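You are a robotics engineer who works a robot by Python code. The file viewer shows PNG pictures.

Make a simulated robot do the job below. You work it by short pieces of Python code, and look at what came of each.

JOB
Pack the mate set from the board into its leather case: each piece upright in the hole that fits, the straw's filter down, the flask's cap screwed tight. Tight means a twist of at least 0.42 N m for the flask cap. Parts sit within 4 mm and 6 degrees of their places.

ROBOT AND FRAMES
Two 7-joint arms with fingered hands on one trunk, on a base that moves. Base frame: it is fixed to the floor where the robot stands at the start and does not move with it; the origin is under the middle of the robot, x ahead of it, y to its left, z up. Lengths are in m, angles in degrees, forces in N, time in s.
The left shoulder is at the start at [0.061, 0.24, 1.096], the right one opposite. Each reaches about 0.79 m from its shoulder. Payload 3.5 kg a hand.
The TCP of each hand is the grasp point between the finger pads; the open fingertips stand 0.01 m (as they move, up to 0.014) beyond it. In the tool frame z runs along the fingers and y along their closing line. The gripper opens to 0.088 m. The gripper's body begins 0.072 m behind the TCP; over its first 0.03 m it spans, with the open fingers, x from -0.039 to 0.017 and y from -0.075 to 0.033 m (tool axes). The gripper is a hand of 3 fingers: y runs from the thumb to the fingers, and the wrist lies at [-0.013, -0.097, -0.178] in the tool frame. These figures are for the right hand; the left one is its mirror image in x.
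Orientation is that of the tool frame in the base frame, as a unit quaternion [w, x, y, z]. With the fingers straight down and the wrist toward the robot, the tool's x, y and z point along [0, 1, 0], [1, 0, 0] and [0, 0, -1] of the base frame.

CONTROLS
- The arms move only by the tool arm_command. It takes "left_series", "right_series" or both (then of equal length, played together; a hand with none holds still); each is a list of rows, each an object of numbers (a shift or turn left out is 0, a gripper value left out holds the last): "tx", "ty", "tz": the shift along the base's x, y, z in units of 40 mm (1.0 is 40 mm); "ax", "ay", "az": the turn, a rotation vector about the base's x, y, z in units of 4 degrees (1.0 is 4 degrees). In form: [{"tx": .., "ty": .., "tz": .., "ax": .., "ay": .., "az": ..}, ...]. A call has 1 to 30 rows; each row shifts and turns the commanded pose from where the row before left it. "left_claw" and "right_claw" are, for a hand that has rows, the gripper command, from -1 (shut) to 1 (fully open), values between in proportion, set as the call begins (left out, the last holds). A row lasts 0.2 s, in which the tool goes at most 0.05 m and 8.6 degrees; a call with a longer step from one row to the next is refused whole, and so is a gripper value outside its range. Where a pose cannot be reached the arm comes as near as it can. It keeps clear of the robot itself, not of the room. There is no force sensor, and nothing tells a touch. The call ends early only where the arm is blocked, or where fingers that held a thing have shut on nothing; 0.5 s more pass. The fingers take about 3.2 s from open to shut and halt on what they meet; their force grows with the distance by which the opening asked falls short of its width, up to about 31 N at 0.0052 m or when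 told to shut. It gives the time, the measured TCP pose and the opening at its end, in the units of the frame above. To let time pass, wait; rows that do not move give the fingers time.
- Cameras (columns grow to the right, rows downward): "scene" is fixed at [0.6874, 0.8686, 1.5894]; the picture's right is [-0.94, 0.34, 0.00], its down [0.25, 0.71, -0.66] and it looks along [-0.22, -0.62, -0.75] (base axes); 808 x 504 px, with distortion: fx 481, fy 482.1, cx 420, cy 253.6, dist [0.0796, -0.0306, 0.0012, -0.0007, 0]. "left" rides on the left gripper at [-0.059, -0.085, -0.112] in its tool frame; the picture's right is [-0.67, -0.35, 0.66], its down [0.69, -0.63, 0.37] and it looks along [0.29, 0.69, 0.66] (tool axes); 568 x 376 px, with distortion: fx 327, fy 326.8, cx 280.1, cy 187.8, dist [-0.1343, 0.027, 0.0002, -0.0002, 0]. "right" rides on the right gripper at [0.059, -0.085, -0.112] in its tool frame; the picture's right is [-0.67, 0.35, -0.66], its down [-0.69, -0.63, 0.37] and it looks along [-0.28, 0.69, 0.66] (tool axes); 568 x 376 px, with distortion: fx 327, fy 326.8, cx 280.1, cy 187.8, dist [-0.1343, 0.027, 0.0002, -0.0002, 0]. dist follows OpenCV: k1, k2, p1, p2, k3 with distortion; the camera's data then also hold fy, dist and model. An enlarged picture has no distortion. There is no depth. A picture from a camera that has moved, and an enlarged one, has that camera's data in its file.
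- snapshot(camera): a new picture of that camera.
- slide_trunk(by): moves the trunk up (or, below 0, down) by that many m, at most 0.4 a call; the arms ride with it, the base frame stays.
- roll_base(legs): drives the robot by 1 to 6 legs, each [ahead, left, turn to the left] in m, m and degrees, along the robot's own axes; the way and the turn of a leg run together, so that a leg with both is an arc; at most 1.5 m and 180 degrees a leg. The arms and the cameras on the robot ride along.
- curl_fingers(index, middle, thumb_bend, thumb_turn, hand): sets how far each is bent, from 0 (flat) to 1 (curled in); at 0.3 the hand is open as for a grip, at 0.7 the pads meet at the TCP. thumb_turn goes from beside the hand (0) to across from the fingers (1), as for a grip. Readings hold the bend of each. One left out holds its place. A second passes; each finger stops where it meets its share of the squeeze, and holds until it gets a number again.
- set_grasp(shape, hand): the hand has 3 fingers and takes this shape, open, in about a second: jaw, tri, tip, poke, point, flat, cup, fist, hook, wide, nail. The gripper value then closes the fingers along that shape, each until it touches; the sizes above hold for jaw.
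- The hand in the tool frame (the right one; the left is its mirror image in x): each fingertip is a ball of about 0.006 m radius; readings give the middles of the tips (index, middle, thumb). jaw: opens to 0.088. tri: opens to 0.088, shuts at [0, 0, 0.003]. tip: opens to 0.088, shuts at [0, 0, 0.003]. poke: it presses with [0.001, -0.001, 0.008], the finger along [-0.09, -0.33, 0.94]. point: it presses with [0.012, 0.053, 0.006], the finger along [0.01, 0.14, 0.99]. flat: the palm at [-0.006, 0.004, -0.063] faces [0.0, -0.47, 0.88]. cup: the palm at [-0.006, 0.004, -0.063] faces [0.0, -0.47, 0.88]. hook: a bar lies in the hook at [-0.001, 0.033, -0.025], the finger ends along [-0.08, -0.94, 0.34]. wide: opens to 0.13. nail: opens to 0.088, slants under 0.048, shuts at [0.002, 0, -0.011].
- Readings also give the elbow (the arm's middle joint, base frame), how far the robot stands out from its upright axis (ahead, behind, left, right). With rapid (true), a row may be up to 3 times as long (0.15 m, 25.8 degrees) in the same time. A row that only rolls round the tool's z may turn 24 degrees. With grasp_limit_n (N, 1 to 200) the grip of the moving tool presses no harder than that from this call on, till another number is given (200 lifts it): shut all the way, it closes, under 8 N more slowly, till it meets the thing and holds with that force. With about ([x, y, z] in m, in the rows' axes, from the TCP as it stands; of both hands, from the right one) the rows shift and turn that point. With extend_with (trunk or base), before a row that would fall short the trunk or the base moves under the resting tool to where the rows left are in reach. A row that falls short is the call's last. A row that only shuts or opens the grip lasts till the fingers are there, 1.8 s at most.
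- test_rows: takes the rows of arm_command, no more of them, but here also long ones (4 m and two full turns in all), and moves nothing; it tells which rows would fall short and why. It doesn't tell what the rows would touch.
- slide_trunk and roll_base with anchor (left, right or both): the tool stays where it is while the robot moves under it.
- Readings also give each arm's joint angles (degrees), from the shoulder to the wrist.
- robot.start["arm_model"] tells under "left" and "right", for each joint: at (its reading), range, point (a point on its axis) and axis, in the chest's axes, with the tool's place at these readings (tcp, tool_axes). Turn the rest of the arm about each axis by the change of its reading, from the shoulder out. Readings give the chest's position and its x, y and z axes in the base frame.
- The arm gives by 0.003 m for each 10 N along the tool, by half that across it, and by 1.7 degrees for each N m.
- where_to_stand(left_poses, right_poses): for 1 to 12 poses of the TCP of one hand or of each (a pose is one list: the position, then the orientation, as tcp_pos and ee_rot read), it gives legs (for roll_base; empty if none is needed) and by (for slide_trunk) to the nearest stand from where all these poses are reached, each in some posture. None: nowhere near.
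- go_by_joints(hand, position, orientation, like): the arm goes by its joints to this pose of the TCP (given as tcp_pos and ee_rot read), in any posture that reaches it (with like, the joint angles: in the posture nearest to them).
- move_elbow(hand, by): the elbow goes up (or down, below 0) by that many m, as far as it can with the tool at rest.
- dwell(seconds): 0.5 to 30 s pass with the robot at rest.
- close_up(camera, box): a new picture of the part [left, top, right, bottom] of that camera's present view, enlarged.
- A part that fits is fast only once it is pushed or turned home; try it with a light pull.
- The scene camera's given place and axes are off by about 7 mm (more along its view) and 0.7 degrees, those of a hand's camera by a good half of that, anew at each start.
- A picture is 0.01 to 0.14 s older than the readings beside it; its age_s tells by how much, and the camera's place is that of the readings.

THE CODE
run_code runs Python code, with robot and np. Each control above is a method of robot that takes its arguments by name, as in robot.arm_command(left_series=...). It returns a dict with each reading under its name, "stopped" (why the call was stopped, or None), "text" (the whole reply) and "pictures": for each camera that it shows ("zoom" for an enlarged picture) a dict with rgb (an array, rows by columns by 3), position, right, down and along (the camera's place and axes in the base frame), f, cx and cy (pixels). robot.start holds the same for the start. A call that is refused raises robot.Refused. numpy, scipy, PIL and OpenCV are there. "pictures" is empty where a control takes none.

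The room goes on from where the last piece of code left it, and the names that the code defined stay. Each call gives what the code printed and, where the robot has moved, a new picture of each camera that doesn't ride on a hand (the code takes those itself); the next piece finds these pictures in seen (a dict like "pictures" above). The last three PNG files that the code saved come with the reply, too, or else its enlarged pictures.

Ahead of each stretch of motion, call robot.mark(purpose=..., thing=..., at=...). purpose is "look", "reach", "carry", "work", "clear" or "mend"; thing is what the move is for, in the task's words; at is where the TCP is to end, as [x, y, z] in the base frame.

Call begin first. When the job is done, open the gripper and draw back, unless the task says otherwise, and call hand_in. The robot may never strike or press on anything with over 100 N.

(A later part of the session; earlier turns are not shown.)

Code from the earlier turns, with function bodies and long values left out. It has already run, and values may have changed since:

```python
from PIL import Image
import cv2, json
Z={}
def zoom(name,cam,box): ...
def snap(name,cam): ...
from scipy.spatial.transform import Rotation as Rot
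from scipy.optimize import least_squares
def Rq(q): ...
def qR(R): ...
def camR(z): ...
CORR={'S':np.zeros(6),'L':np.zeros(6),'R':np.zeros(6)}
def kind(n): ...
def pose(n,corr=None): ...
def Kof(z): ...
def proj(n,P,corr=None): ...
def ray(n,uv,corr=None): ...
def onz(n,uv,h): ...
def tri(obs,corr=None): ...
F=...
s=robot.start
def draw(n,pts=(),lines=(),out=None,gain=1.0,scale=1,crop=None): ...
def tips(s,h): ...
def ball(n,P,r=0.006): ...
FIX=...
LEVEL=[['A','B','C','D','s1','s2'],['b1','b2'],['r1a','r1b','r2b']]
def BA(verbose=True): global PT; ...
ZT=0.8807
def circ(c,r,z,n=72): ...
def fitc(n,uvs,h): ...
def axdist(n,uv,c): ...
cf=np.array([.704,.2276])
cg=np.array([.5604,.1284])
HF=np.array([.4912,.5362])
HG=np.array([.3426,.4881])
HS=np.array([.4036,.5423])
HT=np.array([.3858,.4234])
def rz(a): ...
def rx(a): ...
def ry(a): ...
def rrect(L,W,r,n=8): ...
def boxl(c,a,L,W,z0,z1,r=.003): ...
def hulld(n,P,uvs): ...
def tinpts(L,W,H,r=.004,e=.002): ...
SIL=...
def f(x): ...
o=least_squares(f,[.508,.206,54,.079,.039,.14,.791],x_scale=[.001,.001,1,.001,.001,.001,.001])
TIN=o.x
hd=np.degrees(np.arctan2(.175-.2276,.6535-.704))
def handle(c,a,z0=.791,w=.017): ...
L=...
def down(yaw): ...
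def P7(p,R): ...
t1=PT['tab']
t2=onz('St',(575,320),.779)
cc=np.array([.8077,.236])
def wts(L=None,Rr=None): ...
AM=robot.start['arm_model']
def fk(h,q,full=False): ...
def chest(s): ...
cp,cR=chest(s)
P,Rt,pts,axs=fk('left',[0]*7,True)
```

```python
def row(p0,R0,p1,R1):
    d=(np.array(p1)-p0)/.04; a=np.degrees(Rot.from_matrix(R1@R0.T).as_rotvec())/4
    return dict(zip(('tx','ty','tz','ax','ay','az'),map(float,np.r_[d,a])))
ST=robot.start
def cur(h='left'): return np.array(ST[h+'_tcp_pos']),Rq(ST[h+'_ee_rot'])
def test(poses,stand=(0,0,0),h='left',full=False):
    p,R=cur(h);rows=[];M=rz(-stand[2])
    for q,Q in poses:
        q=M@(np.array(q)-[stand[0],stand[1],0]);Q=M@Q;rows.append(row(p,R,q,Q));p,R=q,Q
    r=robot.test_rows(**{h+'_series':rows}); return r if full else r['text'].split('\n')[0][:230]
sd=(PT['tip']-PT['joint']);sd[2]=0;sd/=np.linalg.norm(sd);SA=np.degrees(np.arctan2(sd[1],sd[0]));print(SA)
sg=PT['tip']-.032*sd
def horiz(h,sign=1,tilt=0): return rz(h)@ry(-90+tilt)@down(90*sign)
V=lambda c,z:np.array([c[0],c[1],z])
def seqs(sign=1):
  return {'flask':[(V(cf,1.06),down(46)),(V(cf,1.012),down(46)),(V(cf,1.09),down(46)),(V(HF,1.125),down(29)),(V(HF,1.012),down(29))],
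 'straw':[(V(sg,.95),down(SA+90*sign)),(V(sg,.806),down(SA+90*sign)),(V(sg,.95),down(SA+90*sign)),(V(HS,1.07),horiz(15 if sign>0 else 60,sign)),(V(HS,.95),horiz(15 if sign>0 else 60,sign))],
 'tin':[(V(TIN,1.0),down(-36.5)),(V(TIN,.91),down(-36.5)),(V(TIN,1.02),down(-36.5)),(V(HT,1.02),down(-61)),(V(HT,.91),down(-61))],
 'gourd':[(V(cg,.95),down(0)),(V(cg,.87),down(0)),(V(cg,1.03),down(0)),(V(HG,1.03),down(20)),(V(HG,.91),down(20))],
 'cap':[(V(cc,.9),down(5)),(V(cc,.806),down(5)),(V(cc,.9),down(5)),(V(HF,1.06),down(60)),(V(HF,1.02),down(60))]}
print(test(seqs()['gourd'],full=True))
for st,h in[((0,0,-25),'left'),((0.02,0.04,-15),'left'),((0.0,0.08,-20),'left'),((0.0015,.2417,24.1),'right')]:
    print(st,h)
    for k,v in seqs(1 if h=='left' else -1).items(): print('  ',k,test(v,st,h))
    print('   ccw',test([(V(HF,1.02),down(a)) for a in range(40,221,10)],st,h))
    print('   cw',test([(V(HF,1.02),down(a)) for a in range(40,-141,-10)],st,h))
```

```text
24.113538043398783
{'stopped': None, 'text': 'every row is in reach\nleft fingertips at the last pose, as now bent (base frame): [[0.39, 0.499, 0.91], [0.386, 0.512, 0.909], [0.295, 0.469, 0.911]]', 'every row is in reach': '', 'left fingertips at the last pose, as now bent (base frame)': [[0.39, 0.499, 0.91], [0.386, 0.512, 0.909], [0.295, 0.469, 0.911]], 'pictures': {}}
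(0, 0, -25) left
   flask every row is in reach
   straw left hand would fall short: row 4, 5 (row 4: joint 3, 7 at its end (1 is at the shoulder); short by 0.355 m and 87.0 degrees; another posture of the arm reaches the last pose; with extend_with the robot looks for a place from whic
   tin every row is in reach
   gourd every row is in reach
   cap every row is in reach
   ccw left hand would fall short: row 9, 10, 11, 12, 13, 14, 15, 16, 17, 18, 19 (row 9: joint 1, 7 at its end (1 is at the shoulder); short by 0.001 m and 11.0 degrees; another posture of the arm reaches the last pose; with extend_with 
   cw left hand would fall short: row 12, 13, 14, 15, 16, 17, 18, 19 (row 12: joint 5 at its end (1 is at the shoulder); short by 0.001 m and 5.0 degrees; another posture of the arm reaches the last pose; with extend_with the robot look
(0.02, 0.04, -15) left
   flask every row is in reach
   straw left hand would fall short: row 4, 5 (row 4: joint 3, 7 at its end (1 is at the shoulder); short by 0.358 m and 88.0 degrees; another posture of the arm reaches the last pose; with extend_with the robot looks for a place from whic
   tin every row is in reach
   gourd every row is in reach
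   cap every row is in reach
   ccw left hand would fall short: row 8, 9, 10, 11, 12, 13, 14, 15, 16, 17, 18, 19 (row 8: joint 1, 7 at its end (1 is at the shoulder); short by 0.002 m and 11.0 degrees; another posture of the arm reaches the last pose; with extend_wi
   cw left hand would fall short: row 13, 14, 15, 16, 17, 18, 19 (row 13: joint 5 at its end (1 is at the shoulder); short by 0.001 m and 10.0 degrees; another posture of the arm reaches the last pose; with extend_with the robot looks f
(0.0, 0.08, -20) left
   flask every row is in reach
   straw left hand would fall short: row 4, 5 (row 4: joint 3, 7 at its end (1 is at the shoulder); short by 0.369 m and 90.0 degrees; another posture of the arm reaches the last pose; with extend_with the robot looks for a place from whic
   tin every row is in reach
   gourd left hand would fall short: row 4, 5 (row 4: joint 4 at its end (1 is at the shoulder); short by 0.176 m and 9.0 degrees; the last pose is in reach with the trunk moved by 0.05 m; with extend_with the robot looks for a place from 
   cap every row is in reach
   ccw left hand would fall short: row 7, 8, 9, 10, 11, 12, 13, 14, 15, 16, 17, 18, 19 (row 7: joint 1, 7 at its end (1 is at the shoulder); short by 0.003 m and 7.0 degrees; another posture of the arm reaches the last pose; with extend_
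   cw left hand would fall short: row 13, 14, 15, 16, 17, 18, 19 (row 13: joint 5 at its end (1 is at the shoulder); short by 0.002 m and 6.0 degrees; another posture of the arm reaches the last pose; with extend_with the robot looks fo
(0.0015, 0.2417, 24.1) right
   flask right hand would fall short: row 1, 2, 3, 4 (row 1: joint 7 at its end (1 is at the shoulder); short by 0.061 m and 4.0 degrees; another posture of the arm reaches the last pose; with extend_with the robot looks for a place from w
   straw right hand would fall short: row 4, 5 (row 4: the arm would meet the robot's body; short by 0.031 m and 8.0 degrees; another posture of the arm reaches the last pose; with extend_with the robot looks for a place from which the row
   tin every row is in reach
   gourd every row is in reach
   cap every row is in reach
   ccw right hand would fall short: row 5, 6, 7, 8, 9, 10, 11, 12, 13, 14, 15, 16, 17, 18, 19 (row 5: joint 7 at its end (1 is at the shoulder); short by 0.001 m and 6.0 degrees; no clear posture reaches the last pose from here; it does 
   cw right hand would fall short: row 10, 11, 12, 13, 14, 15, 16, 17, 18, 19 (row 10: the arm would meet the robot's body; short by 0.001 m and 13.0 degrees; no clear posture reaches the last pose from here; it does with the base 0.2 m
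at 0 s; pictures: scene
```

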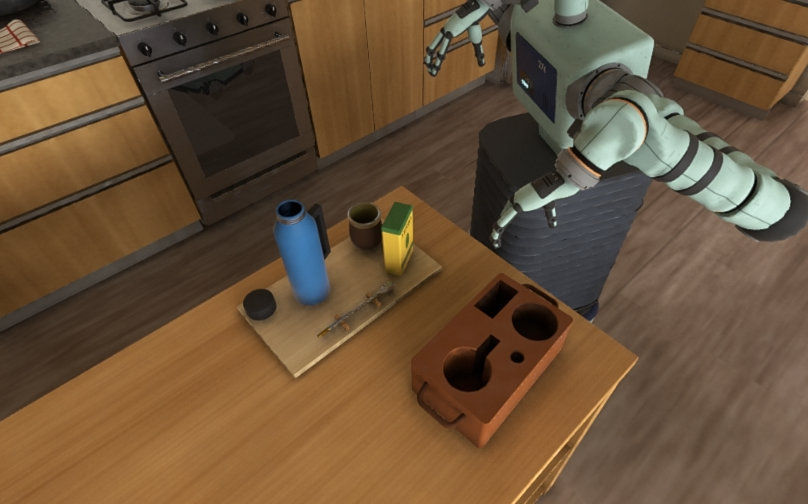

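```python
LIM=np.array(AM['left']['range'])
def ikstep(q,p,R,h='left',it=60,pref=None):
    q=np.array(q,float);mid=LIM.mean(1);half=(LIM[:,1]-LIM[:,0])/2
    for k in range(it):
        P,Rt,pts,axs=fk(h,q,True)
        e=np.r_[p-P,.2*Rot.from_matrix(R@Rt.T).as_rotvec()]
        J=np.vstack([np.cross(axs,P-pts).T,.2*axs.T]);Ji=J.T@np.linalg.inv(J@J.T+1e-4*np.eye(6))
        dq=np.degrees(Ji@e)
        if k<6:
            n=np.linalg.svd(J)[2][-1];g=-((q-mid)/half)**5*100/half;dq+=n*np.clip(n@g*3,-1,1)
        dq*=min(1,8/max(abs(dq).max(),1e-9));q=np.clip(q+dq,LIM[:,0],LIM[:,1])
        if k>6 and np.linalg.norm(e)<2e-4:break
    return q,np.linalg.norm(e)
def simu(poses,stand=(0,0,0),q0=None,dz=0,h='left',pr=True):
    cp,cR=chest(ST);M=rz(stand[2]);cp=M@cp+[stand[0],stand[1],dz];cR=M@cR
    q=np.array(ST[h+'_joint angles'] if q0 is None else q0,float);P,R=fk(h,q);p=cp+cR@P;R=cR@R;worst=0;mm=999
    for p1,R1 in poses:
        rv=Rot.from_matrix(R1@R.T).as_rotvec();n=int(max(np.linalg.norm(p1-p)/.03,np.degrees(np.linalg.norm(rv))/6))+1;w=0
        for t in np.arange(1,n+1)/n:
            q,e=ikstep(q,cR.T@(p+t*(p1-p)-cp),cR.T@Rot.from_rotvec(t*rv).as_matrix()@R,h);w=max(w,e);mm=min(mm,(q-LIM[:,0]).min(),(LIM[:,1]-q).min())
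        p,R=p1,R1;pts=cp+fk(h,q,True)[2]@cR.T;worst=max(worst,w)
        if pr:print('   ',q.round(0),'err %.3f'%w,'elbow',pts[3].round(2),'wrist',pts[5].round(2))
    return q,worst,mm
st=(0.01,0.01,-20)
for sign in(1,-1):
    print(sign);simu(seqs(sign)['straw'],st)
for sign in(1,-1):
  for hh in(-20,0,20,40,60,80,100,120):
    sq=seqs(sign)['straw'][:3]+[(V(HS,1.07),horiz(hh,sign)),(V(HS,.95),horiz(hh,sign))]
    q,w,mm=simu(sq,st,pr=False);print(sign,hh,q.round(0),round(w,3),round(mm),test(sq,st)[:120])
```

```text
1
    [ -66.  147.   50.   43.  150. -121.  169.] err 0.062 elbow [0.41 0.31 1.19] wrist [0.7  0.3  1.16]
    [-66. 147.  31.  45. 156. -90. 158.] err 0.158 elbow [0.41 0.32 1.19] wrist [0.69 0.35 1.12]
    [ -66.  147.   50.   43.  150. -121.  169.] err 0.133 elbow [0.41 0.31 1.19] wrist [0.7  0.3  1.16]
    [ 125.  147. -147.  144.  -34.  -85.  172.] err 0.333 elbow [0.14 0.5  1.1 ] wrist [0.35 0.32 1.01]
    [ 148.  147. -147.  144.  -32. -120.  172.] err 0.406 elbow [0.18 0.49 1.05] wrist [0.38 0.29 1.07]
-1
    [  43.   79.   -9.   61.  137. -102.  -26.] err 0.000 elbow [0.37 0.43 1.07] wrist [0.66 0.43 1.13]
    [ 34.  65.  -5.  56. 123. -92. -41.] err 0.000 elbow [0.37 0.41 0.99] wrist [0.66 0.43 0.98]
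    [  42.   76.   -3.   61.  134. -107.  -24.] err 0.000 elbow [0.38 0.42 1.05] wrist [0.66 0.43 1.13]
    [-15.  19.  85. 144.  68. -68. -65.] err 0.001 elbow [0.08 0.37 0.85] wrist [0.23 0.44 1.08]
    [ -13.   -2.   75.  137.   67.  -45. -100.] err 0.000 elbow [0.05 0.27 0.82] wrist [0.23 0.44 0.96]
1 -20 [  27.  120. -120.  120.   77.  124.   53.] 0.392 0 left hand would fall short: row 4, 5 (row 4: joint 3, 7 at its end (1 is at the shoulder); short by 0.348 m and 93.0 deg
1 0 [ 134.  147. -147.  144.  -45. -103.  172.] 0.417 0 left hand would fall short: row 4, 5 (row 4: joint 3, 7 at its end (1 is at the shoulder); short by 0.353 m and 89.0 deg
1 20 [ 155.  147. -147.  144.  -29. -127.  172.] 0.41 0 left hand would fall short: row 4, 5 (row 4: joint 3, 7 at its end (1 is at the shoulder); short by 0.356 m and 87.0 deg
1 40 [ 170.  147. -147.  144.  -37. -154.  172.] 0.447 0 left hand would fall short: row 4, 5 (row 4: joint 3, 7 at its end (1 is at the shoulder); short by 0.357 m and 89.0 deg
1 60 [ -27.  147.  -36.  143.   89. -104.  172.] 0.496 0 left hand would fall short: row 4, 5 (row 4: joint 3, 7 at its end (1 is at the shoulder); short by 0.358 m and 92.0 deg
1 80 [-35. 147. -30. 144.  96. -82. 172.] 0.515 0 left hand would fall short: row 4, 5 (row 4: joint 3, 7 at its end (1 is at the shoulder); short by 0.358 m and 100.0 de
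1 100 [-40. 147. -29. 134. 164. -39. 172.] 0.522 0 left hand would fall short: row 4, 5 (row 4: joint 3, 7 at its end (1 is at the shoulder); short by 0.359 m and 109.0 de
1 120 [-66. 147. -32. 100. 164. -79. 172.] 0.419 0 left hand would fall short: row 4, 5 (row 4: joint 3, 7 at its end (1 is at the shoulder); short by 0.36 m and 121.0 deg
-1 -20 [ -31.   45.   71.   67.  164. -138. -120.] 0.179 0 left hand would fall short: row 4, 5 (row 4: joint 5 at its end (1 is at the shoulder); short by 0.078 m and 21.0 degree
-1 0 [ -10.   26.   91.   91.  160. -122. -110.] 0.0 3 every row is in reach
-1 20 [  -4.   15.   97.  110.  136. -104. -112.] 0.0 23 every row is in reach
-1 40 [  -1.    4.   95.  125.  111.  -82. -113.] 0.0 11 every row is in reach
-1 60 [ -13.   -2.   75.  137.   67.  -45. -100.] 0.001 0 every row is in reach
-1 80 [-37.  22.  40. 141. -13. -60.  -3.] 0.04 0 left hand would fall short: row 4, 5 (row 4: joint 1, 4 at its end (1 is at the shoulder); short by 0.071 m and 20.0 deg
-1 100 [ -37.   52.   26.  137.    9. -119.   41.] 0.002 0 every row is in reach
-1 120 [ -14.  118.  -25.  127.  101. -153.  132.] 0.301 0 left hand would fall short: row 4, 5 (row 4: joint 1, 6 at its end (1 is at the shoulder); short by 0.032 m and 11.0 deg
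at 0 s; pictures: scene
```

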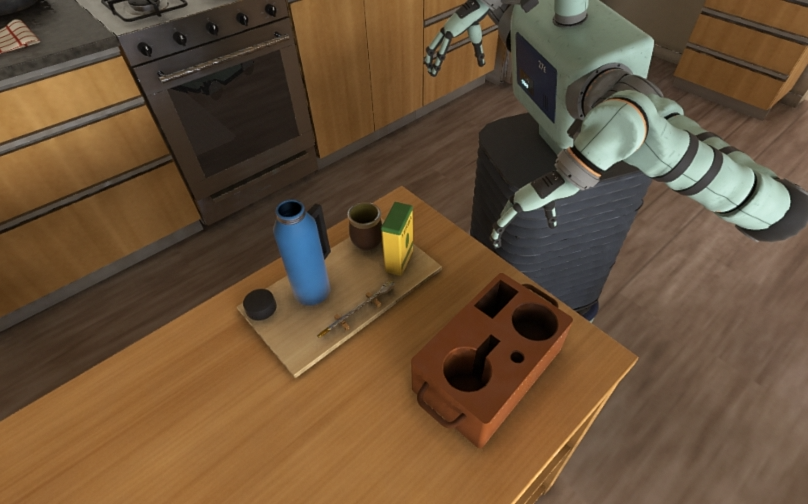

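```python
def show(r,h='left'):
    print('t',r['time'],'stop',r['stopped'],'tcp',r[h+'_tcp_pos'],'q',r[h+'_ee_rot'],'w',r[h+'_grip_width'],'\n tips',r[h+'_fingertips'],'bend',r[h+'_bend'],'\n J',r[h+'_joint angles'],'elbow',r[h+'_elbow'],'base',r['robot x, y, heading'],'chest',r['chest position'])
def zoom(name,cam,box,save=False):
    r=robot.close_up(camera=cam,box=[int(b) for b in box]); z=r['pictures']['zoom']; Z[name]=z
    if save: Image.fromarray(z['rgb']).save(name+'.png')
    return z
def snap(name,cam,save=True):
    r=robot.snapshot(camera=cam); z=r['pictures'][cam]; Z[name]=z
    if save: Image.fromarray(z['rgb']).save(name+'.png')
    return z
robot.mark(purpose='reach',thing='straw',at=[float(sg[0]),float(sg[1]),.808])
ST=robot.roll_base(legs=[[0,0,-23]]);print(ST['text'])
snap('L1','left');snap('R1','right');
```

```text
time: 2.7
left_tcp_pos: [0.501, 0.253, 1.0534]
left_ee_rot: [0.001, 0.834, 0.552, -0.002]
left_grip_width: 0.0877
left_shape: jaw
left_bend: [0.3, 0.3, 0.3, 0.97]
left_fingertips: [[-0.0052, 0.0485, 0.0022], [0.0087, 0.0503, 0.003], [0.0002, -0.0494, 0.0018]]
left_joint angles: [-26.4, 84.0, 67.9, 126.5, 121.8, -99.7, 57.4]
left_elbow: [0.239, 0.4847, 1.104]
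right_tcp_pos: [0.3353, -0.0738, 1.1404]
right_ee_rot: [-0.001, 0.834, 0.552, -0.002]
right_grip_width: 0.0876
right_shape: jaw
right_bend: [0.3, 0.3, 0.3, 0.97]
right_fingertips: [[0.0041, 0.0486, 0.0025], [-0.0092, 0.05, 0.0028], [0.0002, -0.049, 0.0008]]
right_joint angles: [137.0, 34.6, -65.8, 113.1, -129.0, 126.4, -115.6]
right_elbow: [0.213, -0.3373, 1.3087]
trunk travel left (down, up): [-0.179, 0.276]
robot x, y, heading: [-0.0028, 0.0011, -22.9]
stands out: [0.427, 0.264, 0.608, 0.3]
chest position: [0.0307, -0.0102, 1.099]
chest axes: [[0.9014, -0.3833, -0.2015], [0.3909, 0.9204, -0.0023], [0.1863, -0.0767, 0.9795]]
at 3 s; pictures: scene, L1.png, R1.png
```

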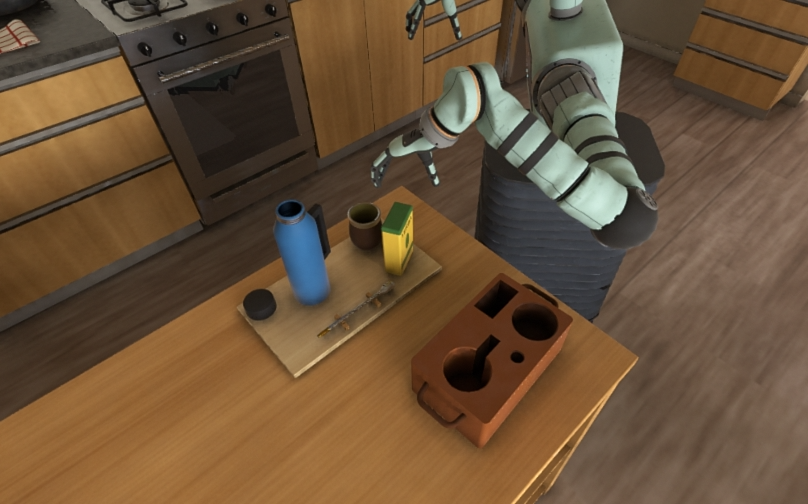

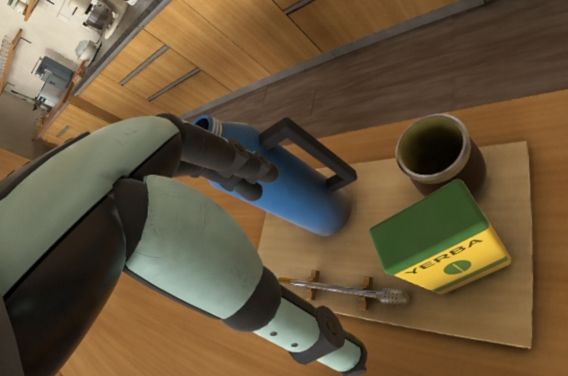

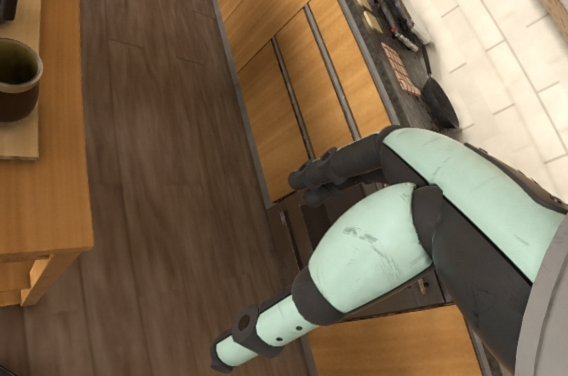

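```python
s1=ST
zoom('L1a','left',[270,250,420,340]);zoom('L1b','left',[380,100,545,210]);zoom('L1c','left',[360,170,550,360]);zoom('L1d','left',[190,100,380,240]);zoom('S1h','scene',[345,115,480,200])
L=boxl(TIN[:2],TIN[2],TIN[3],TIN[4],TIN[6],TIN[6]+TIN[5])+handle(cf,hd,w=.014)+[circ(cf,.0373,.793),circ(cf,.0373,.981),circ(cf,.024,1.024),circ(cg,.0353,.882)]
pts=[np.array([PT[k] for k in('b1','joint','r1a','r1b','r2b','logo')])]
def grid(ims,out): Image.fromarray(np.vstack([np.hstack(ims[:2]),np.hstack(ims[2:])]) if len(ims)==4 else np.hstack(ims)).save(out+'.png')
grid([draw(n,pts,L,gain=1.5) for n in('L1a','L1b','L1c','L1d')],'o1')
grid([draw(n,gain=1.5) for n in('L1a','L1b','L1c','L1d')],'o2')
draw('S1h',[tips(s1,'left')],[ball('S1h',P) for P in tips(s1,'left')],'o3',1.6);
```

```text
at 3 s; pictures: o1.png, o2.png, o3.png
```

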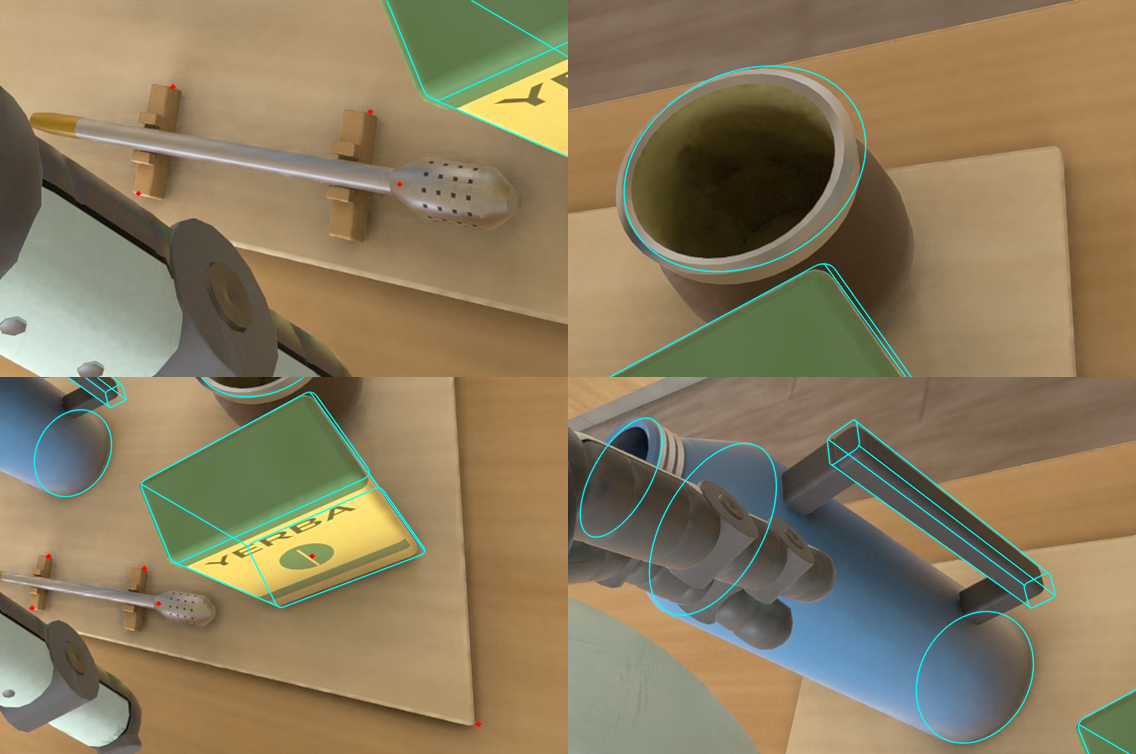

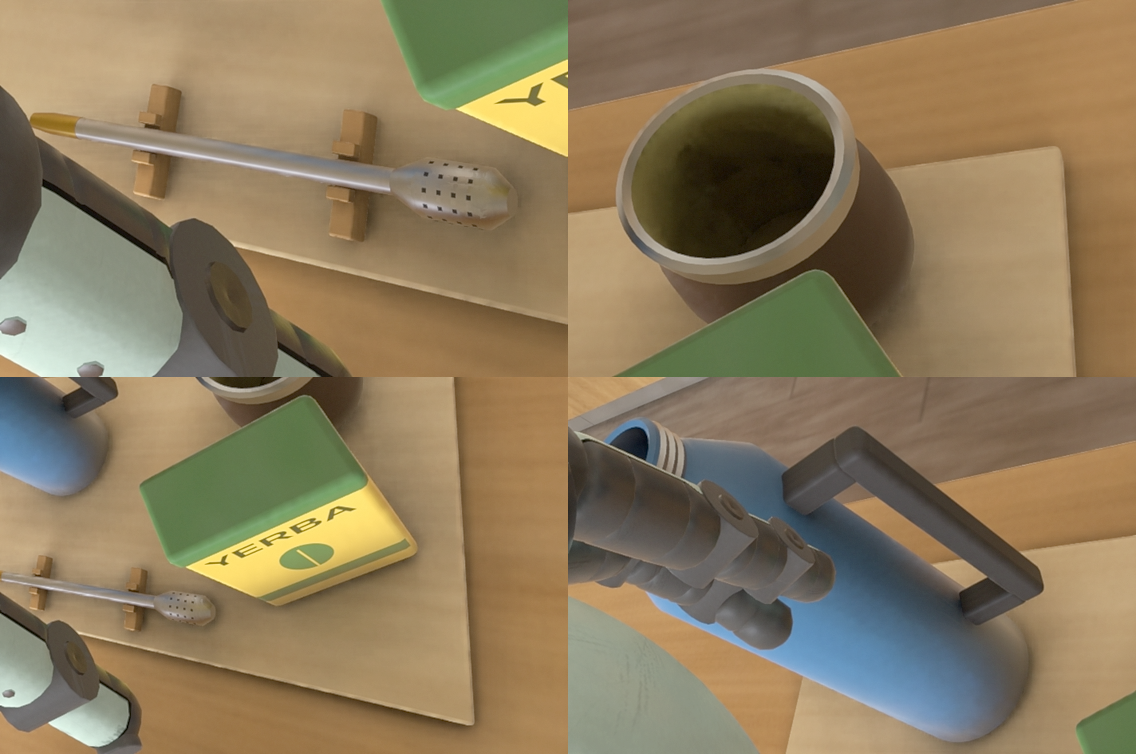

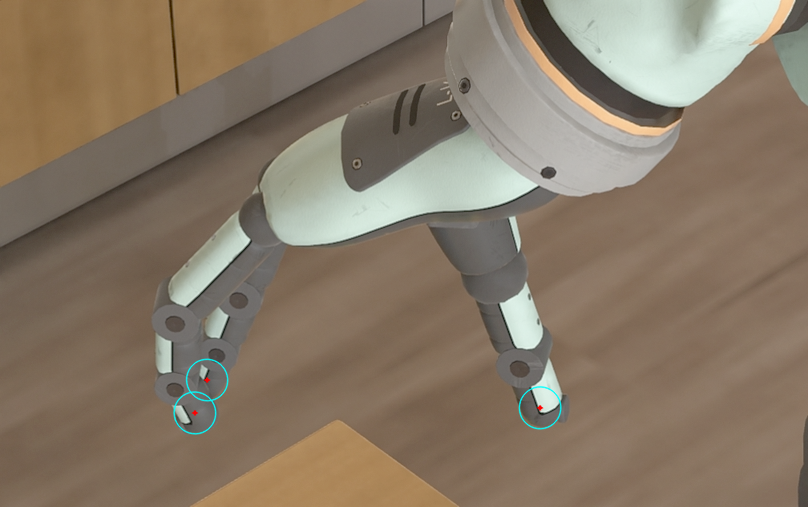

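```python
def vid(n): z=Z[n]; return kind(n)+str(np.r_[z['position'],z['along']].round(4).tolist())
def pose(n,corr=None):
    z=Z[n]; corr=corr or CORR; c=corr[kind(n)]
    if 'R_' not in z: z['R_']=camR(z); z['vid']=vid(n)
    if z['vid'] in corr: c=c+corr[z['vid']]
    R=z['R_']; return np.array(z['position'])+R@c[:3], R@cv2.Rodrigues(np.array(c[3:]))[0]
def BA(verbose=True):
    global PT
    keys=list(F); vs=sorted({vid(n) for k in keys for n,_ in F[k] if kind(n)!='S'}); ck=['S','L','R']+vs; N=6*len(ck)
    x0=np.r_[np.concatenate([CORR.get(k,np.zeros(6)) for k in ck]),np.concatenate([tri(F[k])[0] for k in keys])]
    sig=np.r_[.005,.005,.009,[np.radians(.6)]*3,np.tile(np.r_[.003,.003,.006,[np.radians(.35)]*3],2),np.tile(np.r_[[.0005]*3,[np.radians(.12)]*3],len(vs))]
    def res(x):
        c=dict(zip(ck,x[:N].reshape(-1,6)));P=dict(zip(keys,x[N:].reshape(-1,3)));r=[x[:N]/sig];c0={k:c[k] for k in 'SLR'}
        for k in keys:
            for n,uv in F[k]:
                dist=np.linalg.norm(P[k]-Z[n]['position']); r.append((proj(n,P[k],c)[0]-uv)/Z[n]['f']*dist/.0005)
        for n,uv,Q,sg_ in FIX:
            dist=np.linalg.norm(Q-Z[n]['position']); r.append((proj(n,Q,c0)[0]-uv)/Z[n]['f']*dist/sg_)
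        for g in LEVEL:
            zz=np.array([P[k][2] for k in g]); r.append((zz-zz.mean())/.0004)
        return np.concatenate(r)
    o=least_squares(res,x0,loss='soft_l1',f_scale=2,x_scale=0.001); x=o.x
    CORR.update(dict(zip(ck,x[:N].reshape(-1,6)))); PT=dict(zip(keys,x[N:].reshape(-1,3)))
    sd_=np.sqrt(np.diag(np.linalg.inv(o.jac.T@o.jac)))[N:].reshape(-1,3)
    if verbose:
        print('cost',o.cost)
        for k in ck: print(k[:12],(CORR[k][:3]*1000).round(1),np.degrees(CORR[k][3:]).round(2))
        for i,k in enumerate(keys): print(k,PT[k],tri(F[k])[1].round(1),(sd_[i]*1000).round(1))
F['b1'].append(('L1c',(473,347)));F['tip'].append(('L1a',(31,120)));F['joint'].append(('L1a',(393,181)));F['r1a'].append(('L1a',(132,193)));F['r1b'].append(('L1a',(169,85)));F['r2b'].append(('L1a',(364,111)));F['logo'].append(('L1c',(307,179)))
F['b3']=[('L1b',(492,146)),('Rg',(279,350))];LEVEL[1].append('b3');F.pop('gourd')
FIX+=[('S1h',(194,411),tips(s1,'left')[1],.0012),('S1h',(540,406),tips(s1,'left')[2],.0012)]
BA()
```

```text
cost 20.85430323496334
S [  1.6   0.5 -11. ] [ 0.14 -0.56 -0.73]
L [-0.5  1.   9.1] [-0.36 -0.17 -0.17]
R [-2.9  0.7  1.6] [0.53 0.07 0.39]
L[0.2775, 0. [ 0.  -0.   0.3] [-0.01 -0.05  0.07]
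L[0.4006, 0. [ 0.1 -0.  -0.3] [-0.02  0.03 -0.1 ]
R[0.2519, 0. [-0. -0. -0.] [0.06 0.02 0.04]
A [0.3607 0.3849 0.8804] [0. 0.] [0.7 0.9 1. ]
B [0.3398 0.4219 0.8803] [0.1 0.1] [0.8 0.9 1. ]
C [0.4118 0.4616 0.8802] [0. 0.] [0.8 0.9 1. ]
D [0.4322 0.4245 0.8803] [0.1 0.1] [0.8 0.9 1. ]
s1 [0.4272 0.4891 0.8803] [0.1 0.1] [0.9 1.  1. ]
s2 [0.4169 0.5066 0.8802] [0. 0.] [0.9 1.  1. ]
b1 [0.4254 0.25   0.7913] [0.3 0.5 0.4 0.3] [0.8 0.9 1.4]
b2 [0.7694 0.4055 0.791 ] [0.5 0.3 0.6] [1.6 1.3 1.5]
tip [0.7135 0.3492 0.807 ] [0.2 0.4 0.6 0.3] [1.4 1.2 1.5]
neck [0.7045 0.2276 1.0241] [0.1 0.1] [1.1 1.1 1. ]
tab [ 0.4244 -0.0479  0.78  ] [0.1 0.1] [1.2 1.9 2.5]
joint [0.5742 0.2862 0.807 ] [0.5 0.2 0.4] [1.1 1.  1.4]
r1a [0.6594 0.3451 0.8016] [0.2 0.  0.2 0.3] [1.3 1.1 1.4]
r1b [0.6686 0.306  0.8015] [0.4 0.5 0.4 0.4] [1.3 1.1 1.4]
r2b [0.5964 0.2735 0.8017] [0.3 0.3 0. ] [1.1 1.  1.4]
logo [0.4942 0.2193 0.8667] [0.5 0.2 0.2 0.3] [0.8 0.8 1.2]
b3 [0.511  0.0597 0.7909] [0.3 0.3] [1.1 1.4 1.5]
at 3 s; pictures: none, as the robot has not moved
```

```python
from scipy.ndimage import gaussian_filter1d
CMD=None
def plan(wps,v=.04,w=7.5,blend=.6,start=None):
    p0,R0=start or CMD or cur(); P=[np.array(p0)]+[np.array(x[0],float) for x in wps]; Rs=[R0]+[x[1] for x in wps]
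    pp=[P[0]];qq=[Rot.from_matrix(R0).as_quat()];K=20
    for i,x in enumerate(wps):
        vv=x[2] if len(x)>2 else v; rv=Rot.from_matrix(Rs[i+1]@Rs[i].T).as_rotvec()
        n=max(1,int(np.ceil(K*max(np.linalg.norm(P[i+1]-P[i])/vv,np.degrees(np.linalg.norm(rv))/w))))
        for t in np.arange(1,n+1)/n:
            pp.append(P[i]+t*(P[i+1]-P[i]));q=(Rot.from_rotvec(t*rv)*Rot.from_matrix(Rs[i])).as_quat();qq.append(q if q@qq[-1]>0 else -q)
    X=np.c_[pp,qq];pad=int(1.6*blend*K)
    if pad: X=gaussian_filter1d(np.vstack([[X[0]]*pad,X,[X[-1]]*pad]),blend*K,axis=0,mode='nearest',truncate=1.6)
    n=int(np.ceil((len(X)-1)/K));out=[(X[int(round(i*(len(X)-1)/n)),:3],Rot.from_quat(X[int(round(i*(len(X)-1)/n)),3:]).as_matrix()) for i in range(n+1)]
    out[0]=(P[0],R0);out[-1]=(P[-1],Rs[-1]);return out
def mkrows(ps): return [row(*a,*b) for a,b in zip(ps[:-1],ps[1:])]
def err():
    p,R=cur();return ((p-CMD[0])*1000).round(1),np.degrees(Rot.from_matrix(R@CMD[1].T).as_rotvec()).round(2)
def go(wps,claw=None,lim=None,dry=False,**kw):
    global ST,CMD
    ps=plan(wps,**kw);rows=mkrows(ps);assert len(rows)<=30,len(rows)
    t=robot.test_rows(left_series=rows)['text'].split('\n')[0];print(len(rows),'rows:',t)
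    if dry or 'every row' not in t: return None
    a={}
    if claw is not None:a['left_claw']=float(claw)
    if lim is not None:a['grasp_limit_n']=lim
    ST=robot.arm_command(left_series=rows,**a);CMD=ps[-1];show(ST);print(' err',*err());return ST
def grip(claw,lim=None,n=1):
    global ST
    a={} if lim is None else {'grasp_limit_n':lim}
    ST=robot.arm_command(left_series=[{'tx':0}]*n,left_claw=float(claw),**a);show(ST);print(' err',*err());return ST
W=lambda w:w/.044-1
sd=(PT['tip']-PT['joint']);sd[2]=0;sd/=np.linalg.norm(sd);SA=np.degrees(np.arctan2(sd[1],sd[0]));sg=PT['tip']-.031*sd;print(SA,sg)
Rs_=down(SA-90)
robot.mark(purpose='reach',thing='straw',at=[float(sg[0]),float(sg[1]),.808])
go([(V(sg,.92),Rs_),(V(sg,.83),Rs_,.03)],claw=W(.028))
snap('L2','left');zoom('L2a','left',[220,160,420,330],True);zoom('S2a','scene',[275,265,410,350],True);
```

```text
24.329051106124286 [0.6852 0.3364 0.807 ]
12 rows: every row is in reach
t 5.5 stop None tcp [0.6844, 0.3334, 0.8298] q [-0.001, 0.978, 0.208, -0.002] w 0.0281 
 tips [[-0.0045, 0.0196, 0.0033], [0.0093, 0.0206, 0.0032], [-0.0004, -0.0208, 0.0019]] bend [0.58, 0.58, 0.58, 1.0] 
 J [30.8, 70.4, -1.5, 55.0, 127.6, -94.0, -40.6] elbow [0.3684, 0.4002, 1.0078] base [-0.0028, 0.0011, -22.9] chest [0.0312, -0.0104, 1.1005]
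 err [-0.8 -3.  -0.2] [ 0.06  0.25 -0.32]
at 6 s; pictures: scene, L2.png, L2a.png, S2a.png
```

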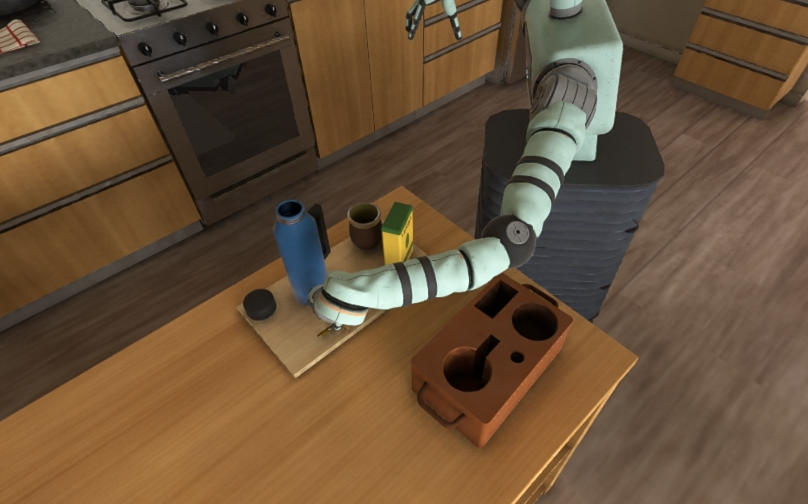

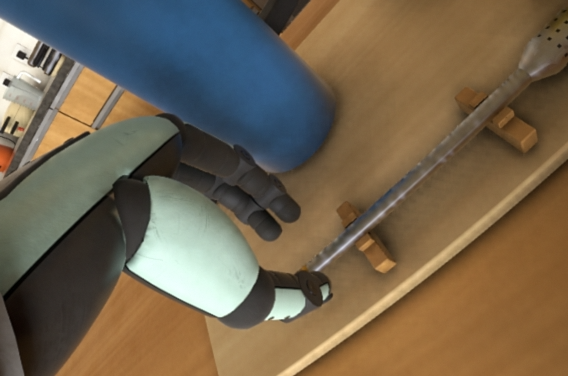

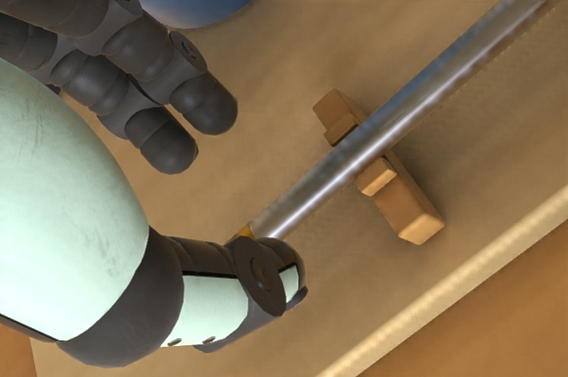

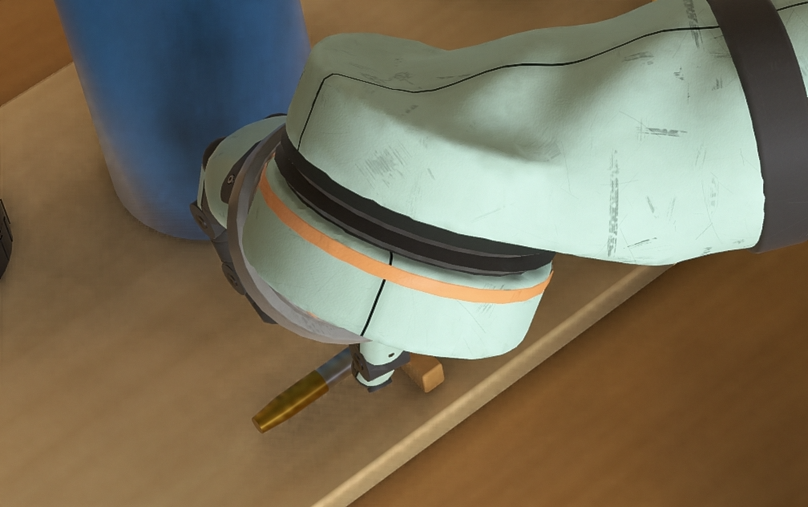

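```python
s2=ST
zoom('L2b','left',[420,0,568,170])
pts=[np.array([PT[k] for k in('joint','r1a','r1b','r2b')])]
grid([draw(n,pts+[tips(ST,'left')],[np.array([PT['tip'],PT['joint']])]+[ball(n,P) for P in tips(ST,'left')],gain=1.5) for n in('L2a','L2b')],'o1')
draw('S2a',pts+[tips(ST,'left')],[ball('S2a',P) for P in tips(ST,'left')],'o2',1.5);
```

```text
at 6 s; pictures: o1.png, o2.png
```

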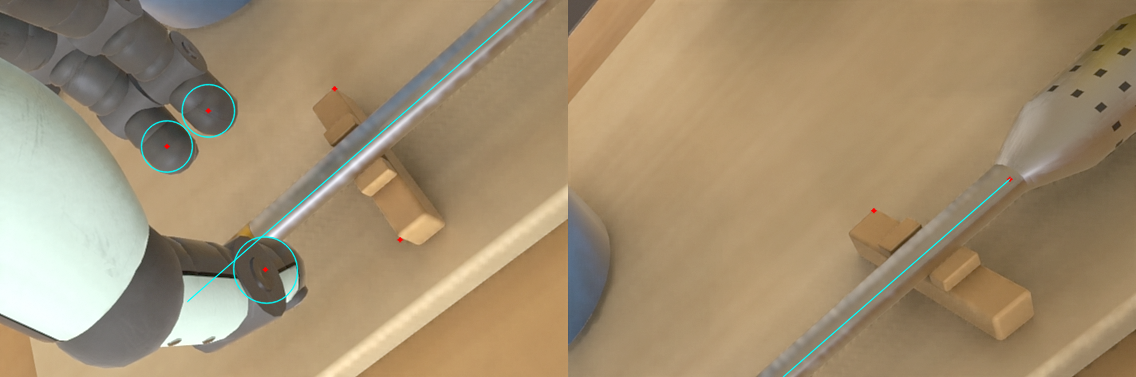

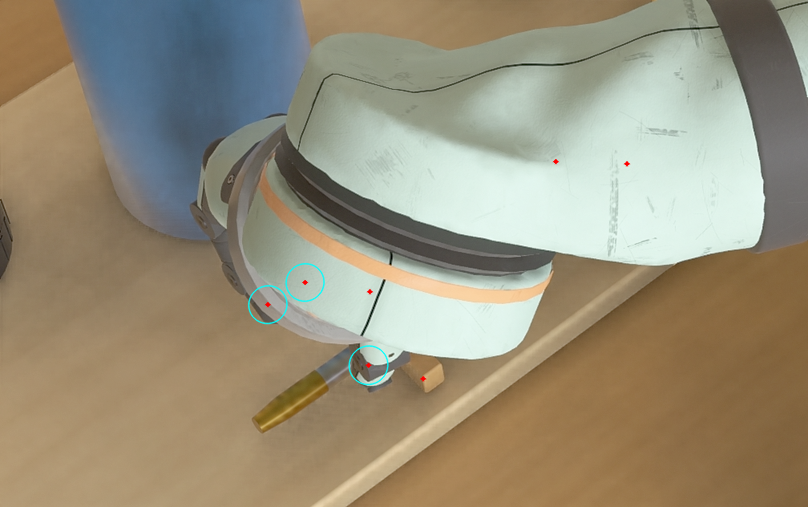

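```python
sg=PT['tip']-.0335*sd
CMD=cur()
go([(V(sg,.8085),Rs_,.012)])
grip(-1,lim=14)
zoom('L3a','left',[220,160,420,330],True);zoom('S3a','scene',[275,265,410,350],True);
```

```text
4 rows: every row is in reach
t 7.2 stop None tcp [0.6842, 0.3352, 0.8121] q [0.001, 0.977, 0.214, 0.001] w 0.0281 
 tips [[-0.0045, 0.0196, 0.0033], [0.0093, 0.0206, 0.0032], [-0.0004, -0.0208, 0.0019]] bend [0.58, 0.58, 0.58, 1.0] 
 J [29.7, 68.7, -1.0, 54.1, 126.0, -91.8, -43.0] elbow [0.3654, 0.3998, 0.9975] base [-0.0028, 0.0011, -22.9] chest [0.0313, -0.0104, 1.1005]
 err [ 1.2 -0.2  3.6] [-0.09 -0.14  0.38]
t 9.3 stop None tcp [0.6834, 0.3351, 0.814] q [0.002, 0.977, 0.214, 0.001] w 0.0018 
 tips [[-0.0047, 0.0046, 0.003], [0.0091, 0.0046, 0.0021], [-0.0001, -0.0019, 0.0011]] bend [0.71, 0.71, 0.72, 1.0] 
 J [29.7, 68.8, -0.9, 54.1, 126.1, -91.9, -42.9] elbow [0.3654, 0.3998, 0.9975] base [-0.0028, 0.0011, -22.9] chest [0.0309, -0.0106, 1.1005]
 err [ 0.4 -0.3  5.5] [-0.2  -0.16  0.38]
at 9 s; pictures: scene, L3a.png, S3a.png
```

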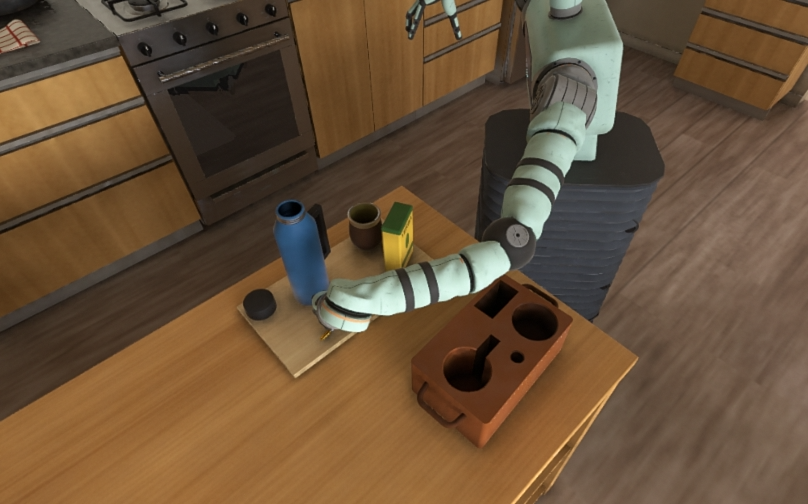

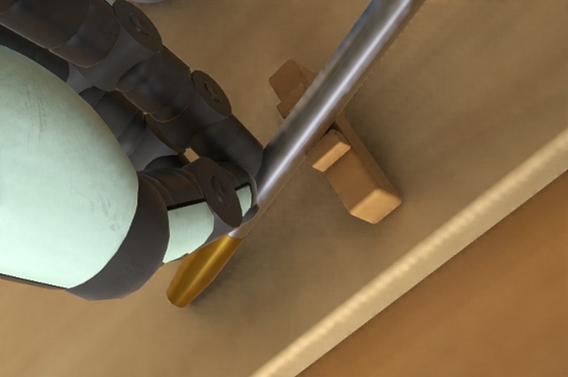

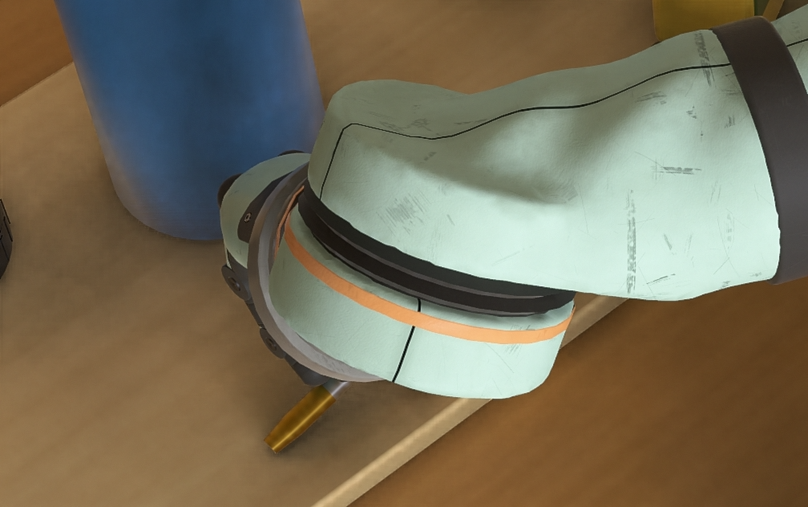

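```python
s3=ST
print(ST['text'])
snap('L3','left');zoom('L3b','left',[290,0,568,190],True);zoom('S3b','scene',[300,200,460,340],True)
```

```text
time: 9.3
left_tcp_pos: [0.6834, 0.3351, 0.814]
left_ee_rot: [0.002, 0.977, 0.214, 0.001]
left_grip_width: 0.0018
left_shape: jaw
left_bend: [0.71, 0.71, 0.72, 1.0]
left_fingertips: [[-0.0047, 0.0046, 0.003], [0.0091, 0.0046, 0.0021], [-0.0001, -0.0019, 0.0011]]
left_joint angles: [29.7, 68.8, -0.9, 54.1, 126.1, -91.9, -42.9]
left_elbow: [0.3654, 0.3998, 0.9975]
right_tcp_pos: [0.3346, -0.0753, 1.1409]
right_ee_rot: [0.0, 0.833, 0.553, -0.002]
right_grip_width: 0.0876
right_shape: jaw
right_bend: [0.3, 0.3, 0.3, 0.97]
right_fingertips: [[0.0041, 0.0486, 0.0025], [-0.0092, 0.05, 0.0028], [0.0002, -0.049, 0.0008]]
right_joint angles: [136.9, 34.6, -65.8, 113.3, -129.0, 126.4, -115.5]
right_elbow: [0.2074, -0.3327, 1.3125]
left joints allow a turn about the tool's z of: [20.0, -160.0]
trunk travel left (down, up): [-0.179, 0.276]
robot x, y, heading: [-0.0028, 0.0011, -22.9]
stands out: [0.539, 0.264, 0.704, 0.3]
chest position: [0.0309, -0.0106, 1.1005]
chest axes: [[0.9017, -0.3825, -0.2014], [0.3902, 0.9207, -0.0018], [0.1862, -0.077, 0.9795]]
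at 9 s; pictures: L3.png, L3b.png, S3b.png
```

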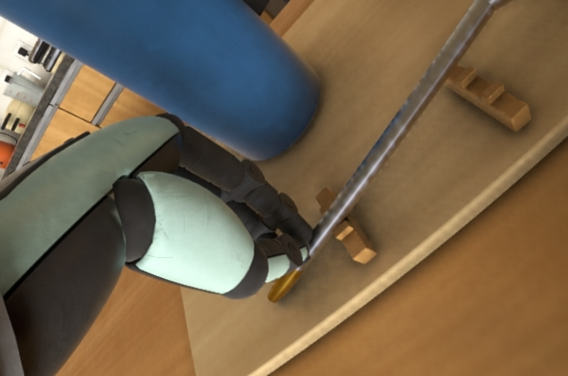

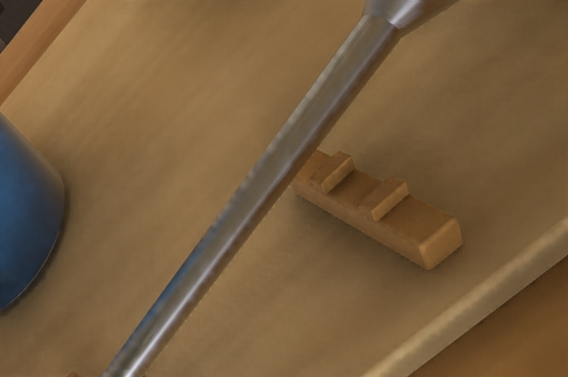

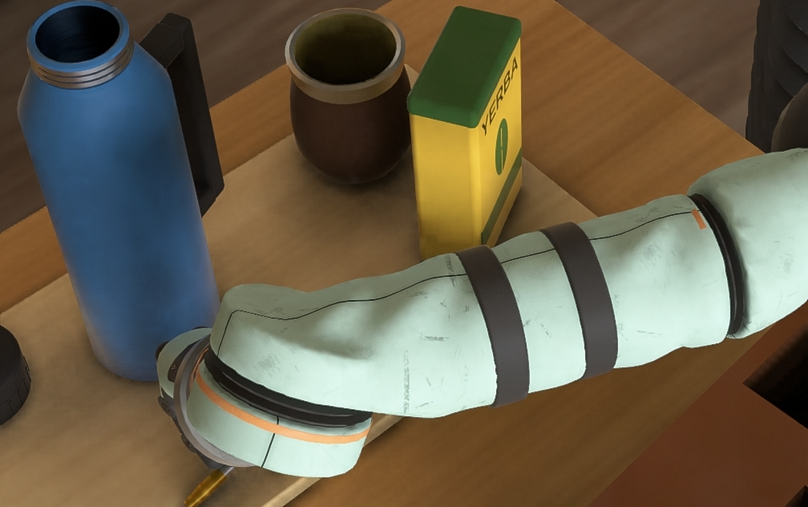

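```python
for n,st_ in(('L0',s),('L1',s1),('L2',s2),('L3',s3)):
    R=Rq(st_['left_ee_rot']);p=np.array(st_['left_tcp_pos']);cp,cR=chest(st_);P,Rt=fk('left',st_['left_joint angles'])
    print(n,((Z[n]['position']-p)@R*1000).round(1),np.degrees(Rot.from_matrix(R.T@camR(Z[n])).as_rotvec()).round(2),'fk-tcp',((cp+cR@P-p)*1000).round(1),Z[n]['position'])
print('tip',tri([('S3a',(270,446)),('L3a',(177,299))]))
def plane(n,u1,u2):
    o,a=ray(n,u1);o,b=ray(n,u2);N=np.cross(a,b);return o,N/np.linalg.norm(N)
def line2(A,B):
    (o1,n1),(o2,n2)=plane(*A),plane(*B);d=np.cross(n1,n2);print('plane angle',np.degrees(np.arcsin(np.linalg.norm(d))));return d/np.linalg.norm(d)
print(line2(('S3a',(270,446),(327,393)),('L3a',(177,299),(398,0))))
tp=tri([('S3a',(270,446)),('L3a',(177,299))])[0];o,d=ray('L3b',(383,24));Lj=np.linalg.norm(PT['tip']-PT['joint'])
for t in np.arange(.11,.14,.005): P=o+t*d;print(P,np.linalg.norm(P-tp)-Lj,np.cross(sd,P-PT['tip'])[2])
pts=[np.array([PT[k] for k in('r1a','r1b','r2b')])]
grid([draw(n,pts+[tips(ST,'left')],[ball(n,P) for P in tips(ST,'left')],gain=1.5) for n in('L3a','L3b')],'o1')
```

```text
L0 [ -59.2  -85.5 -113. ] [ -41.56  -46.88 -130.78] fk-tcp [-1.5 -2.3  2.6] [0.2775 0.369  1.1674]
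L1 [ -58.1  -84.7 -113.7] [ -41.66  -46.64 -130.67] fk-tcp [-3.  -1.1  3.7] [0.4006 0.2331 1.1674]
L2 [ -60.3  -86.9 -113.4] [ -41.73  -46.72 -130.85] fk-tcp [-3.   0.7  4.6] [0.5945 0.3881 0.9437]
L3 [ -58.9  -86.6 -111.6] [ -41.59  -46.85 -130.72] fk-tcp [-2.9  1.1  3.3] [0.5934 0.3896 0.9252]
tip (array([0.7112, 0.3514, 0.7963]), array([0.4762, 0.4762]))
plane angle 9.45584355365165
[-0.8715 -0.3033  0.3854]
[0.5838 0.3035 0.8479] -0.007316064828098934 0.01177561471789447
[0.5831 0.2997 0.8446] -0.0065386363621858234 0.008653155392514385
[0.5824 0.296  0.8414] -0.00559549239639992 0.005530696067134147
[0.5817 0.2922 0.8381] -0.004489792420950434 0.002408236741754062
[0.581  0.2885 0.8349] -0.003225139154364731 -0.0007142225836261271
[0.5803 0.2847 0.8317] -0.0018055240453239974 -0.0038366819090062607
[0.5796 0.281  0.8284] -0.00023527018273761247 -0.006959141234386401
at 9 s; pictures: o1.png
```

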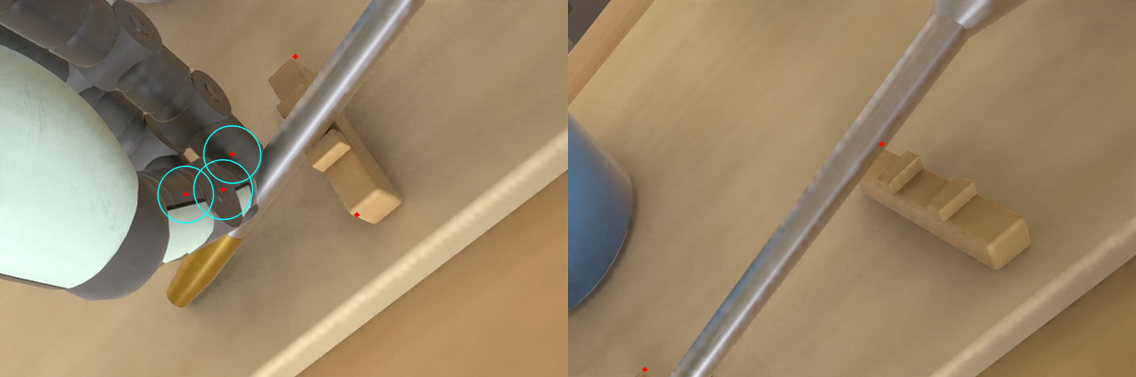

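```python
OBS=[(Z[n],st_) for n,st_ in(('L0',s),('L1',s1),('L2',s2),('L3',s3))]
def mount():
    Rm=Rot.from_matrix([Rq(t['left_ee_rot']).T@camR(z) for z,t in OBS]).mean().as_matrix()
    off=np.mean([(z['position']-t['left_tcp_pos'])@(camR(z)@Rm.T) for z,t in OBS],0);nom=np.array([-.059,-.085,-.112])
    return np.clip(off,nom-.0005,nom+.0005),Rm,off
def tcp_of(z):
    off,Rm,_=mount();R=camR(z)@Rm.T;return z['position']-R@off,R
def true():
    z=robot.snapshot(camera='left')['pictures']['left']
    if OBS[-1][1] is not ST: OBS.append((z,ST))
    return tcp_of(z)
def err():
    p,R=true();return p,((p-CMD[0])*1000).round(1),np.degrees(Rot.from_matrix(R@CMD[1].T).as_rotvec()).round(2)
for z,t in OBS: print(tcp_of(z)[0],t['left_tcp_pos'])
robot.mark(purpose='mend',thing='straw',at=[float(sg[0]),float(sg[1]),.808])
grip(W(.022));s4=ST
snap('L4','left');zoom('L4a','left',[250,160,420,320],True);zoom('L4b','left',[420,0,568,170],True);zoom('S4a','scene',[275,265,410,350]);
```

```text
[0.363  0.4277 1.0547] [0.3628, 0.428, 1.0542]
[0.5021 0.2538 1.0546] [0.501, 0.253, 1.0534]
[0.6829 0.3344 0.8308] [0.6844, 0.3334, 0.8298]
[0.6831 0.3361 0.8132] [0.6834, 0.3351, 0.814]
t 10.4 stop None tcp [0.6832, 0.3363, 0.8119] q [0.001, 0.977, 0.213, 0.001] w 0.0198 
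 tips [[-0.0053, 0.0172, 0.004], [0.0087, 0.0176, 0.0038], [-0.0002, -0.0176, 0.0024]] bend [0.59, 0.6, 0.61, 1.0] 
 J [29.5, 68.8, -0.9, 54.2, 126.1, -91.8, -43.0] elbow [0.3633, 0.3974, 0.9969] base [-0.0028, 0.0011, -22.9] chest [0.0312, -0.0104, 1.1005]
 err [0.6828 0.3366 0.8123] [-0.2  1.2  3.8] [-0.26 -0.15  0.33]
at 11 s; pictures: scene, L4.png, L4a.png, L4b.png
```

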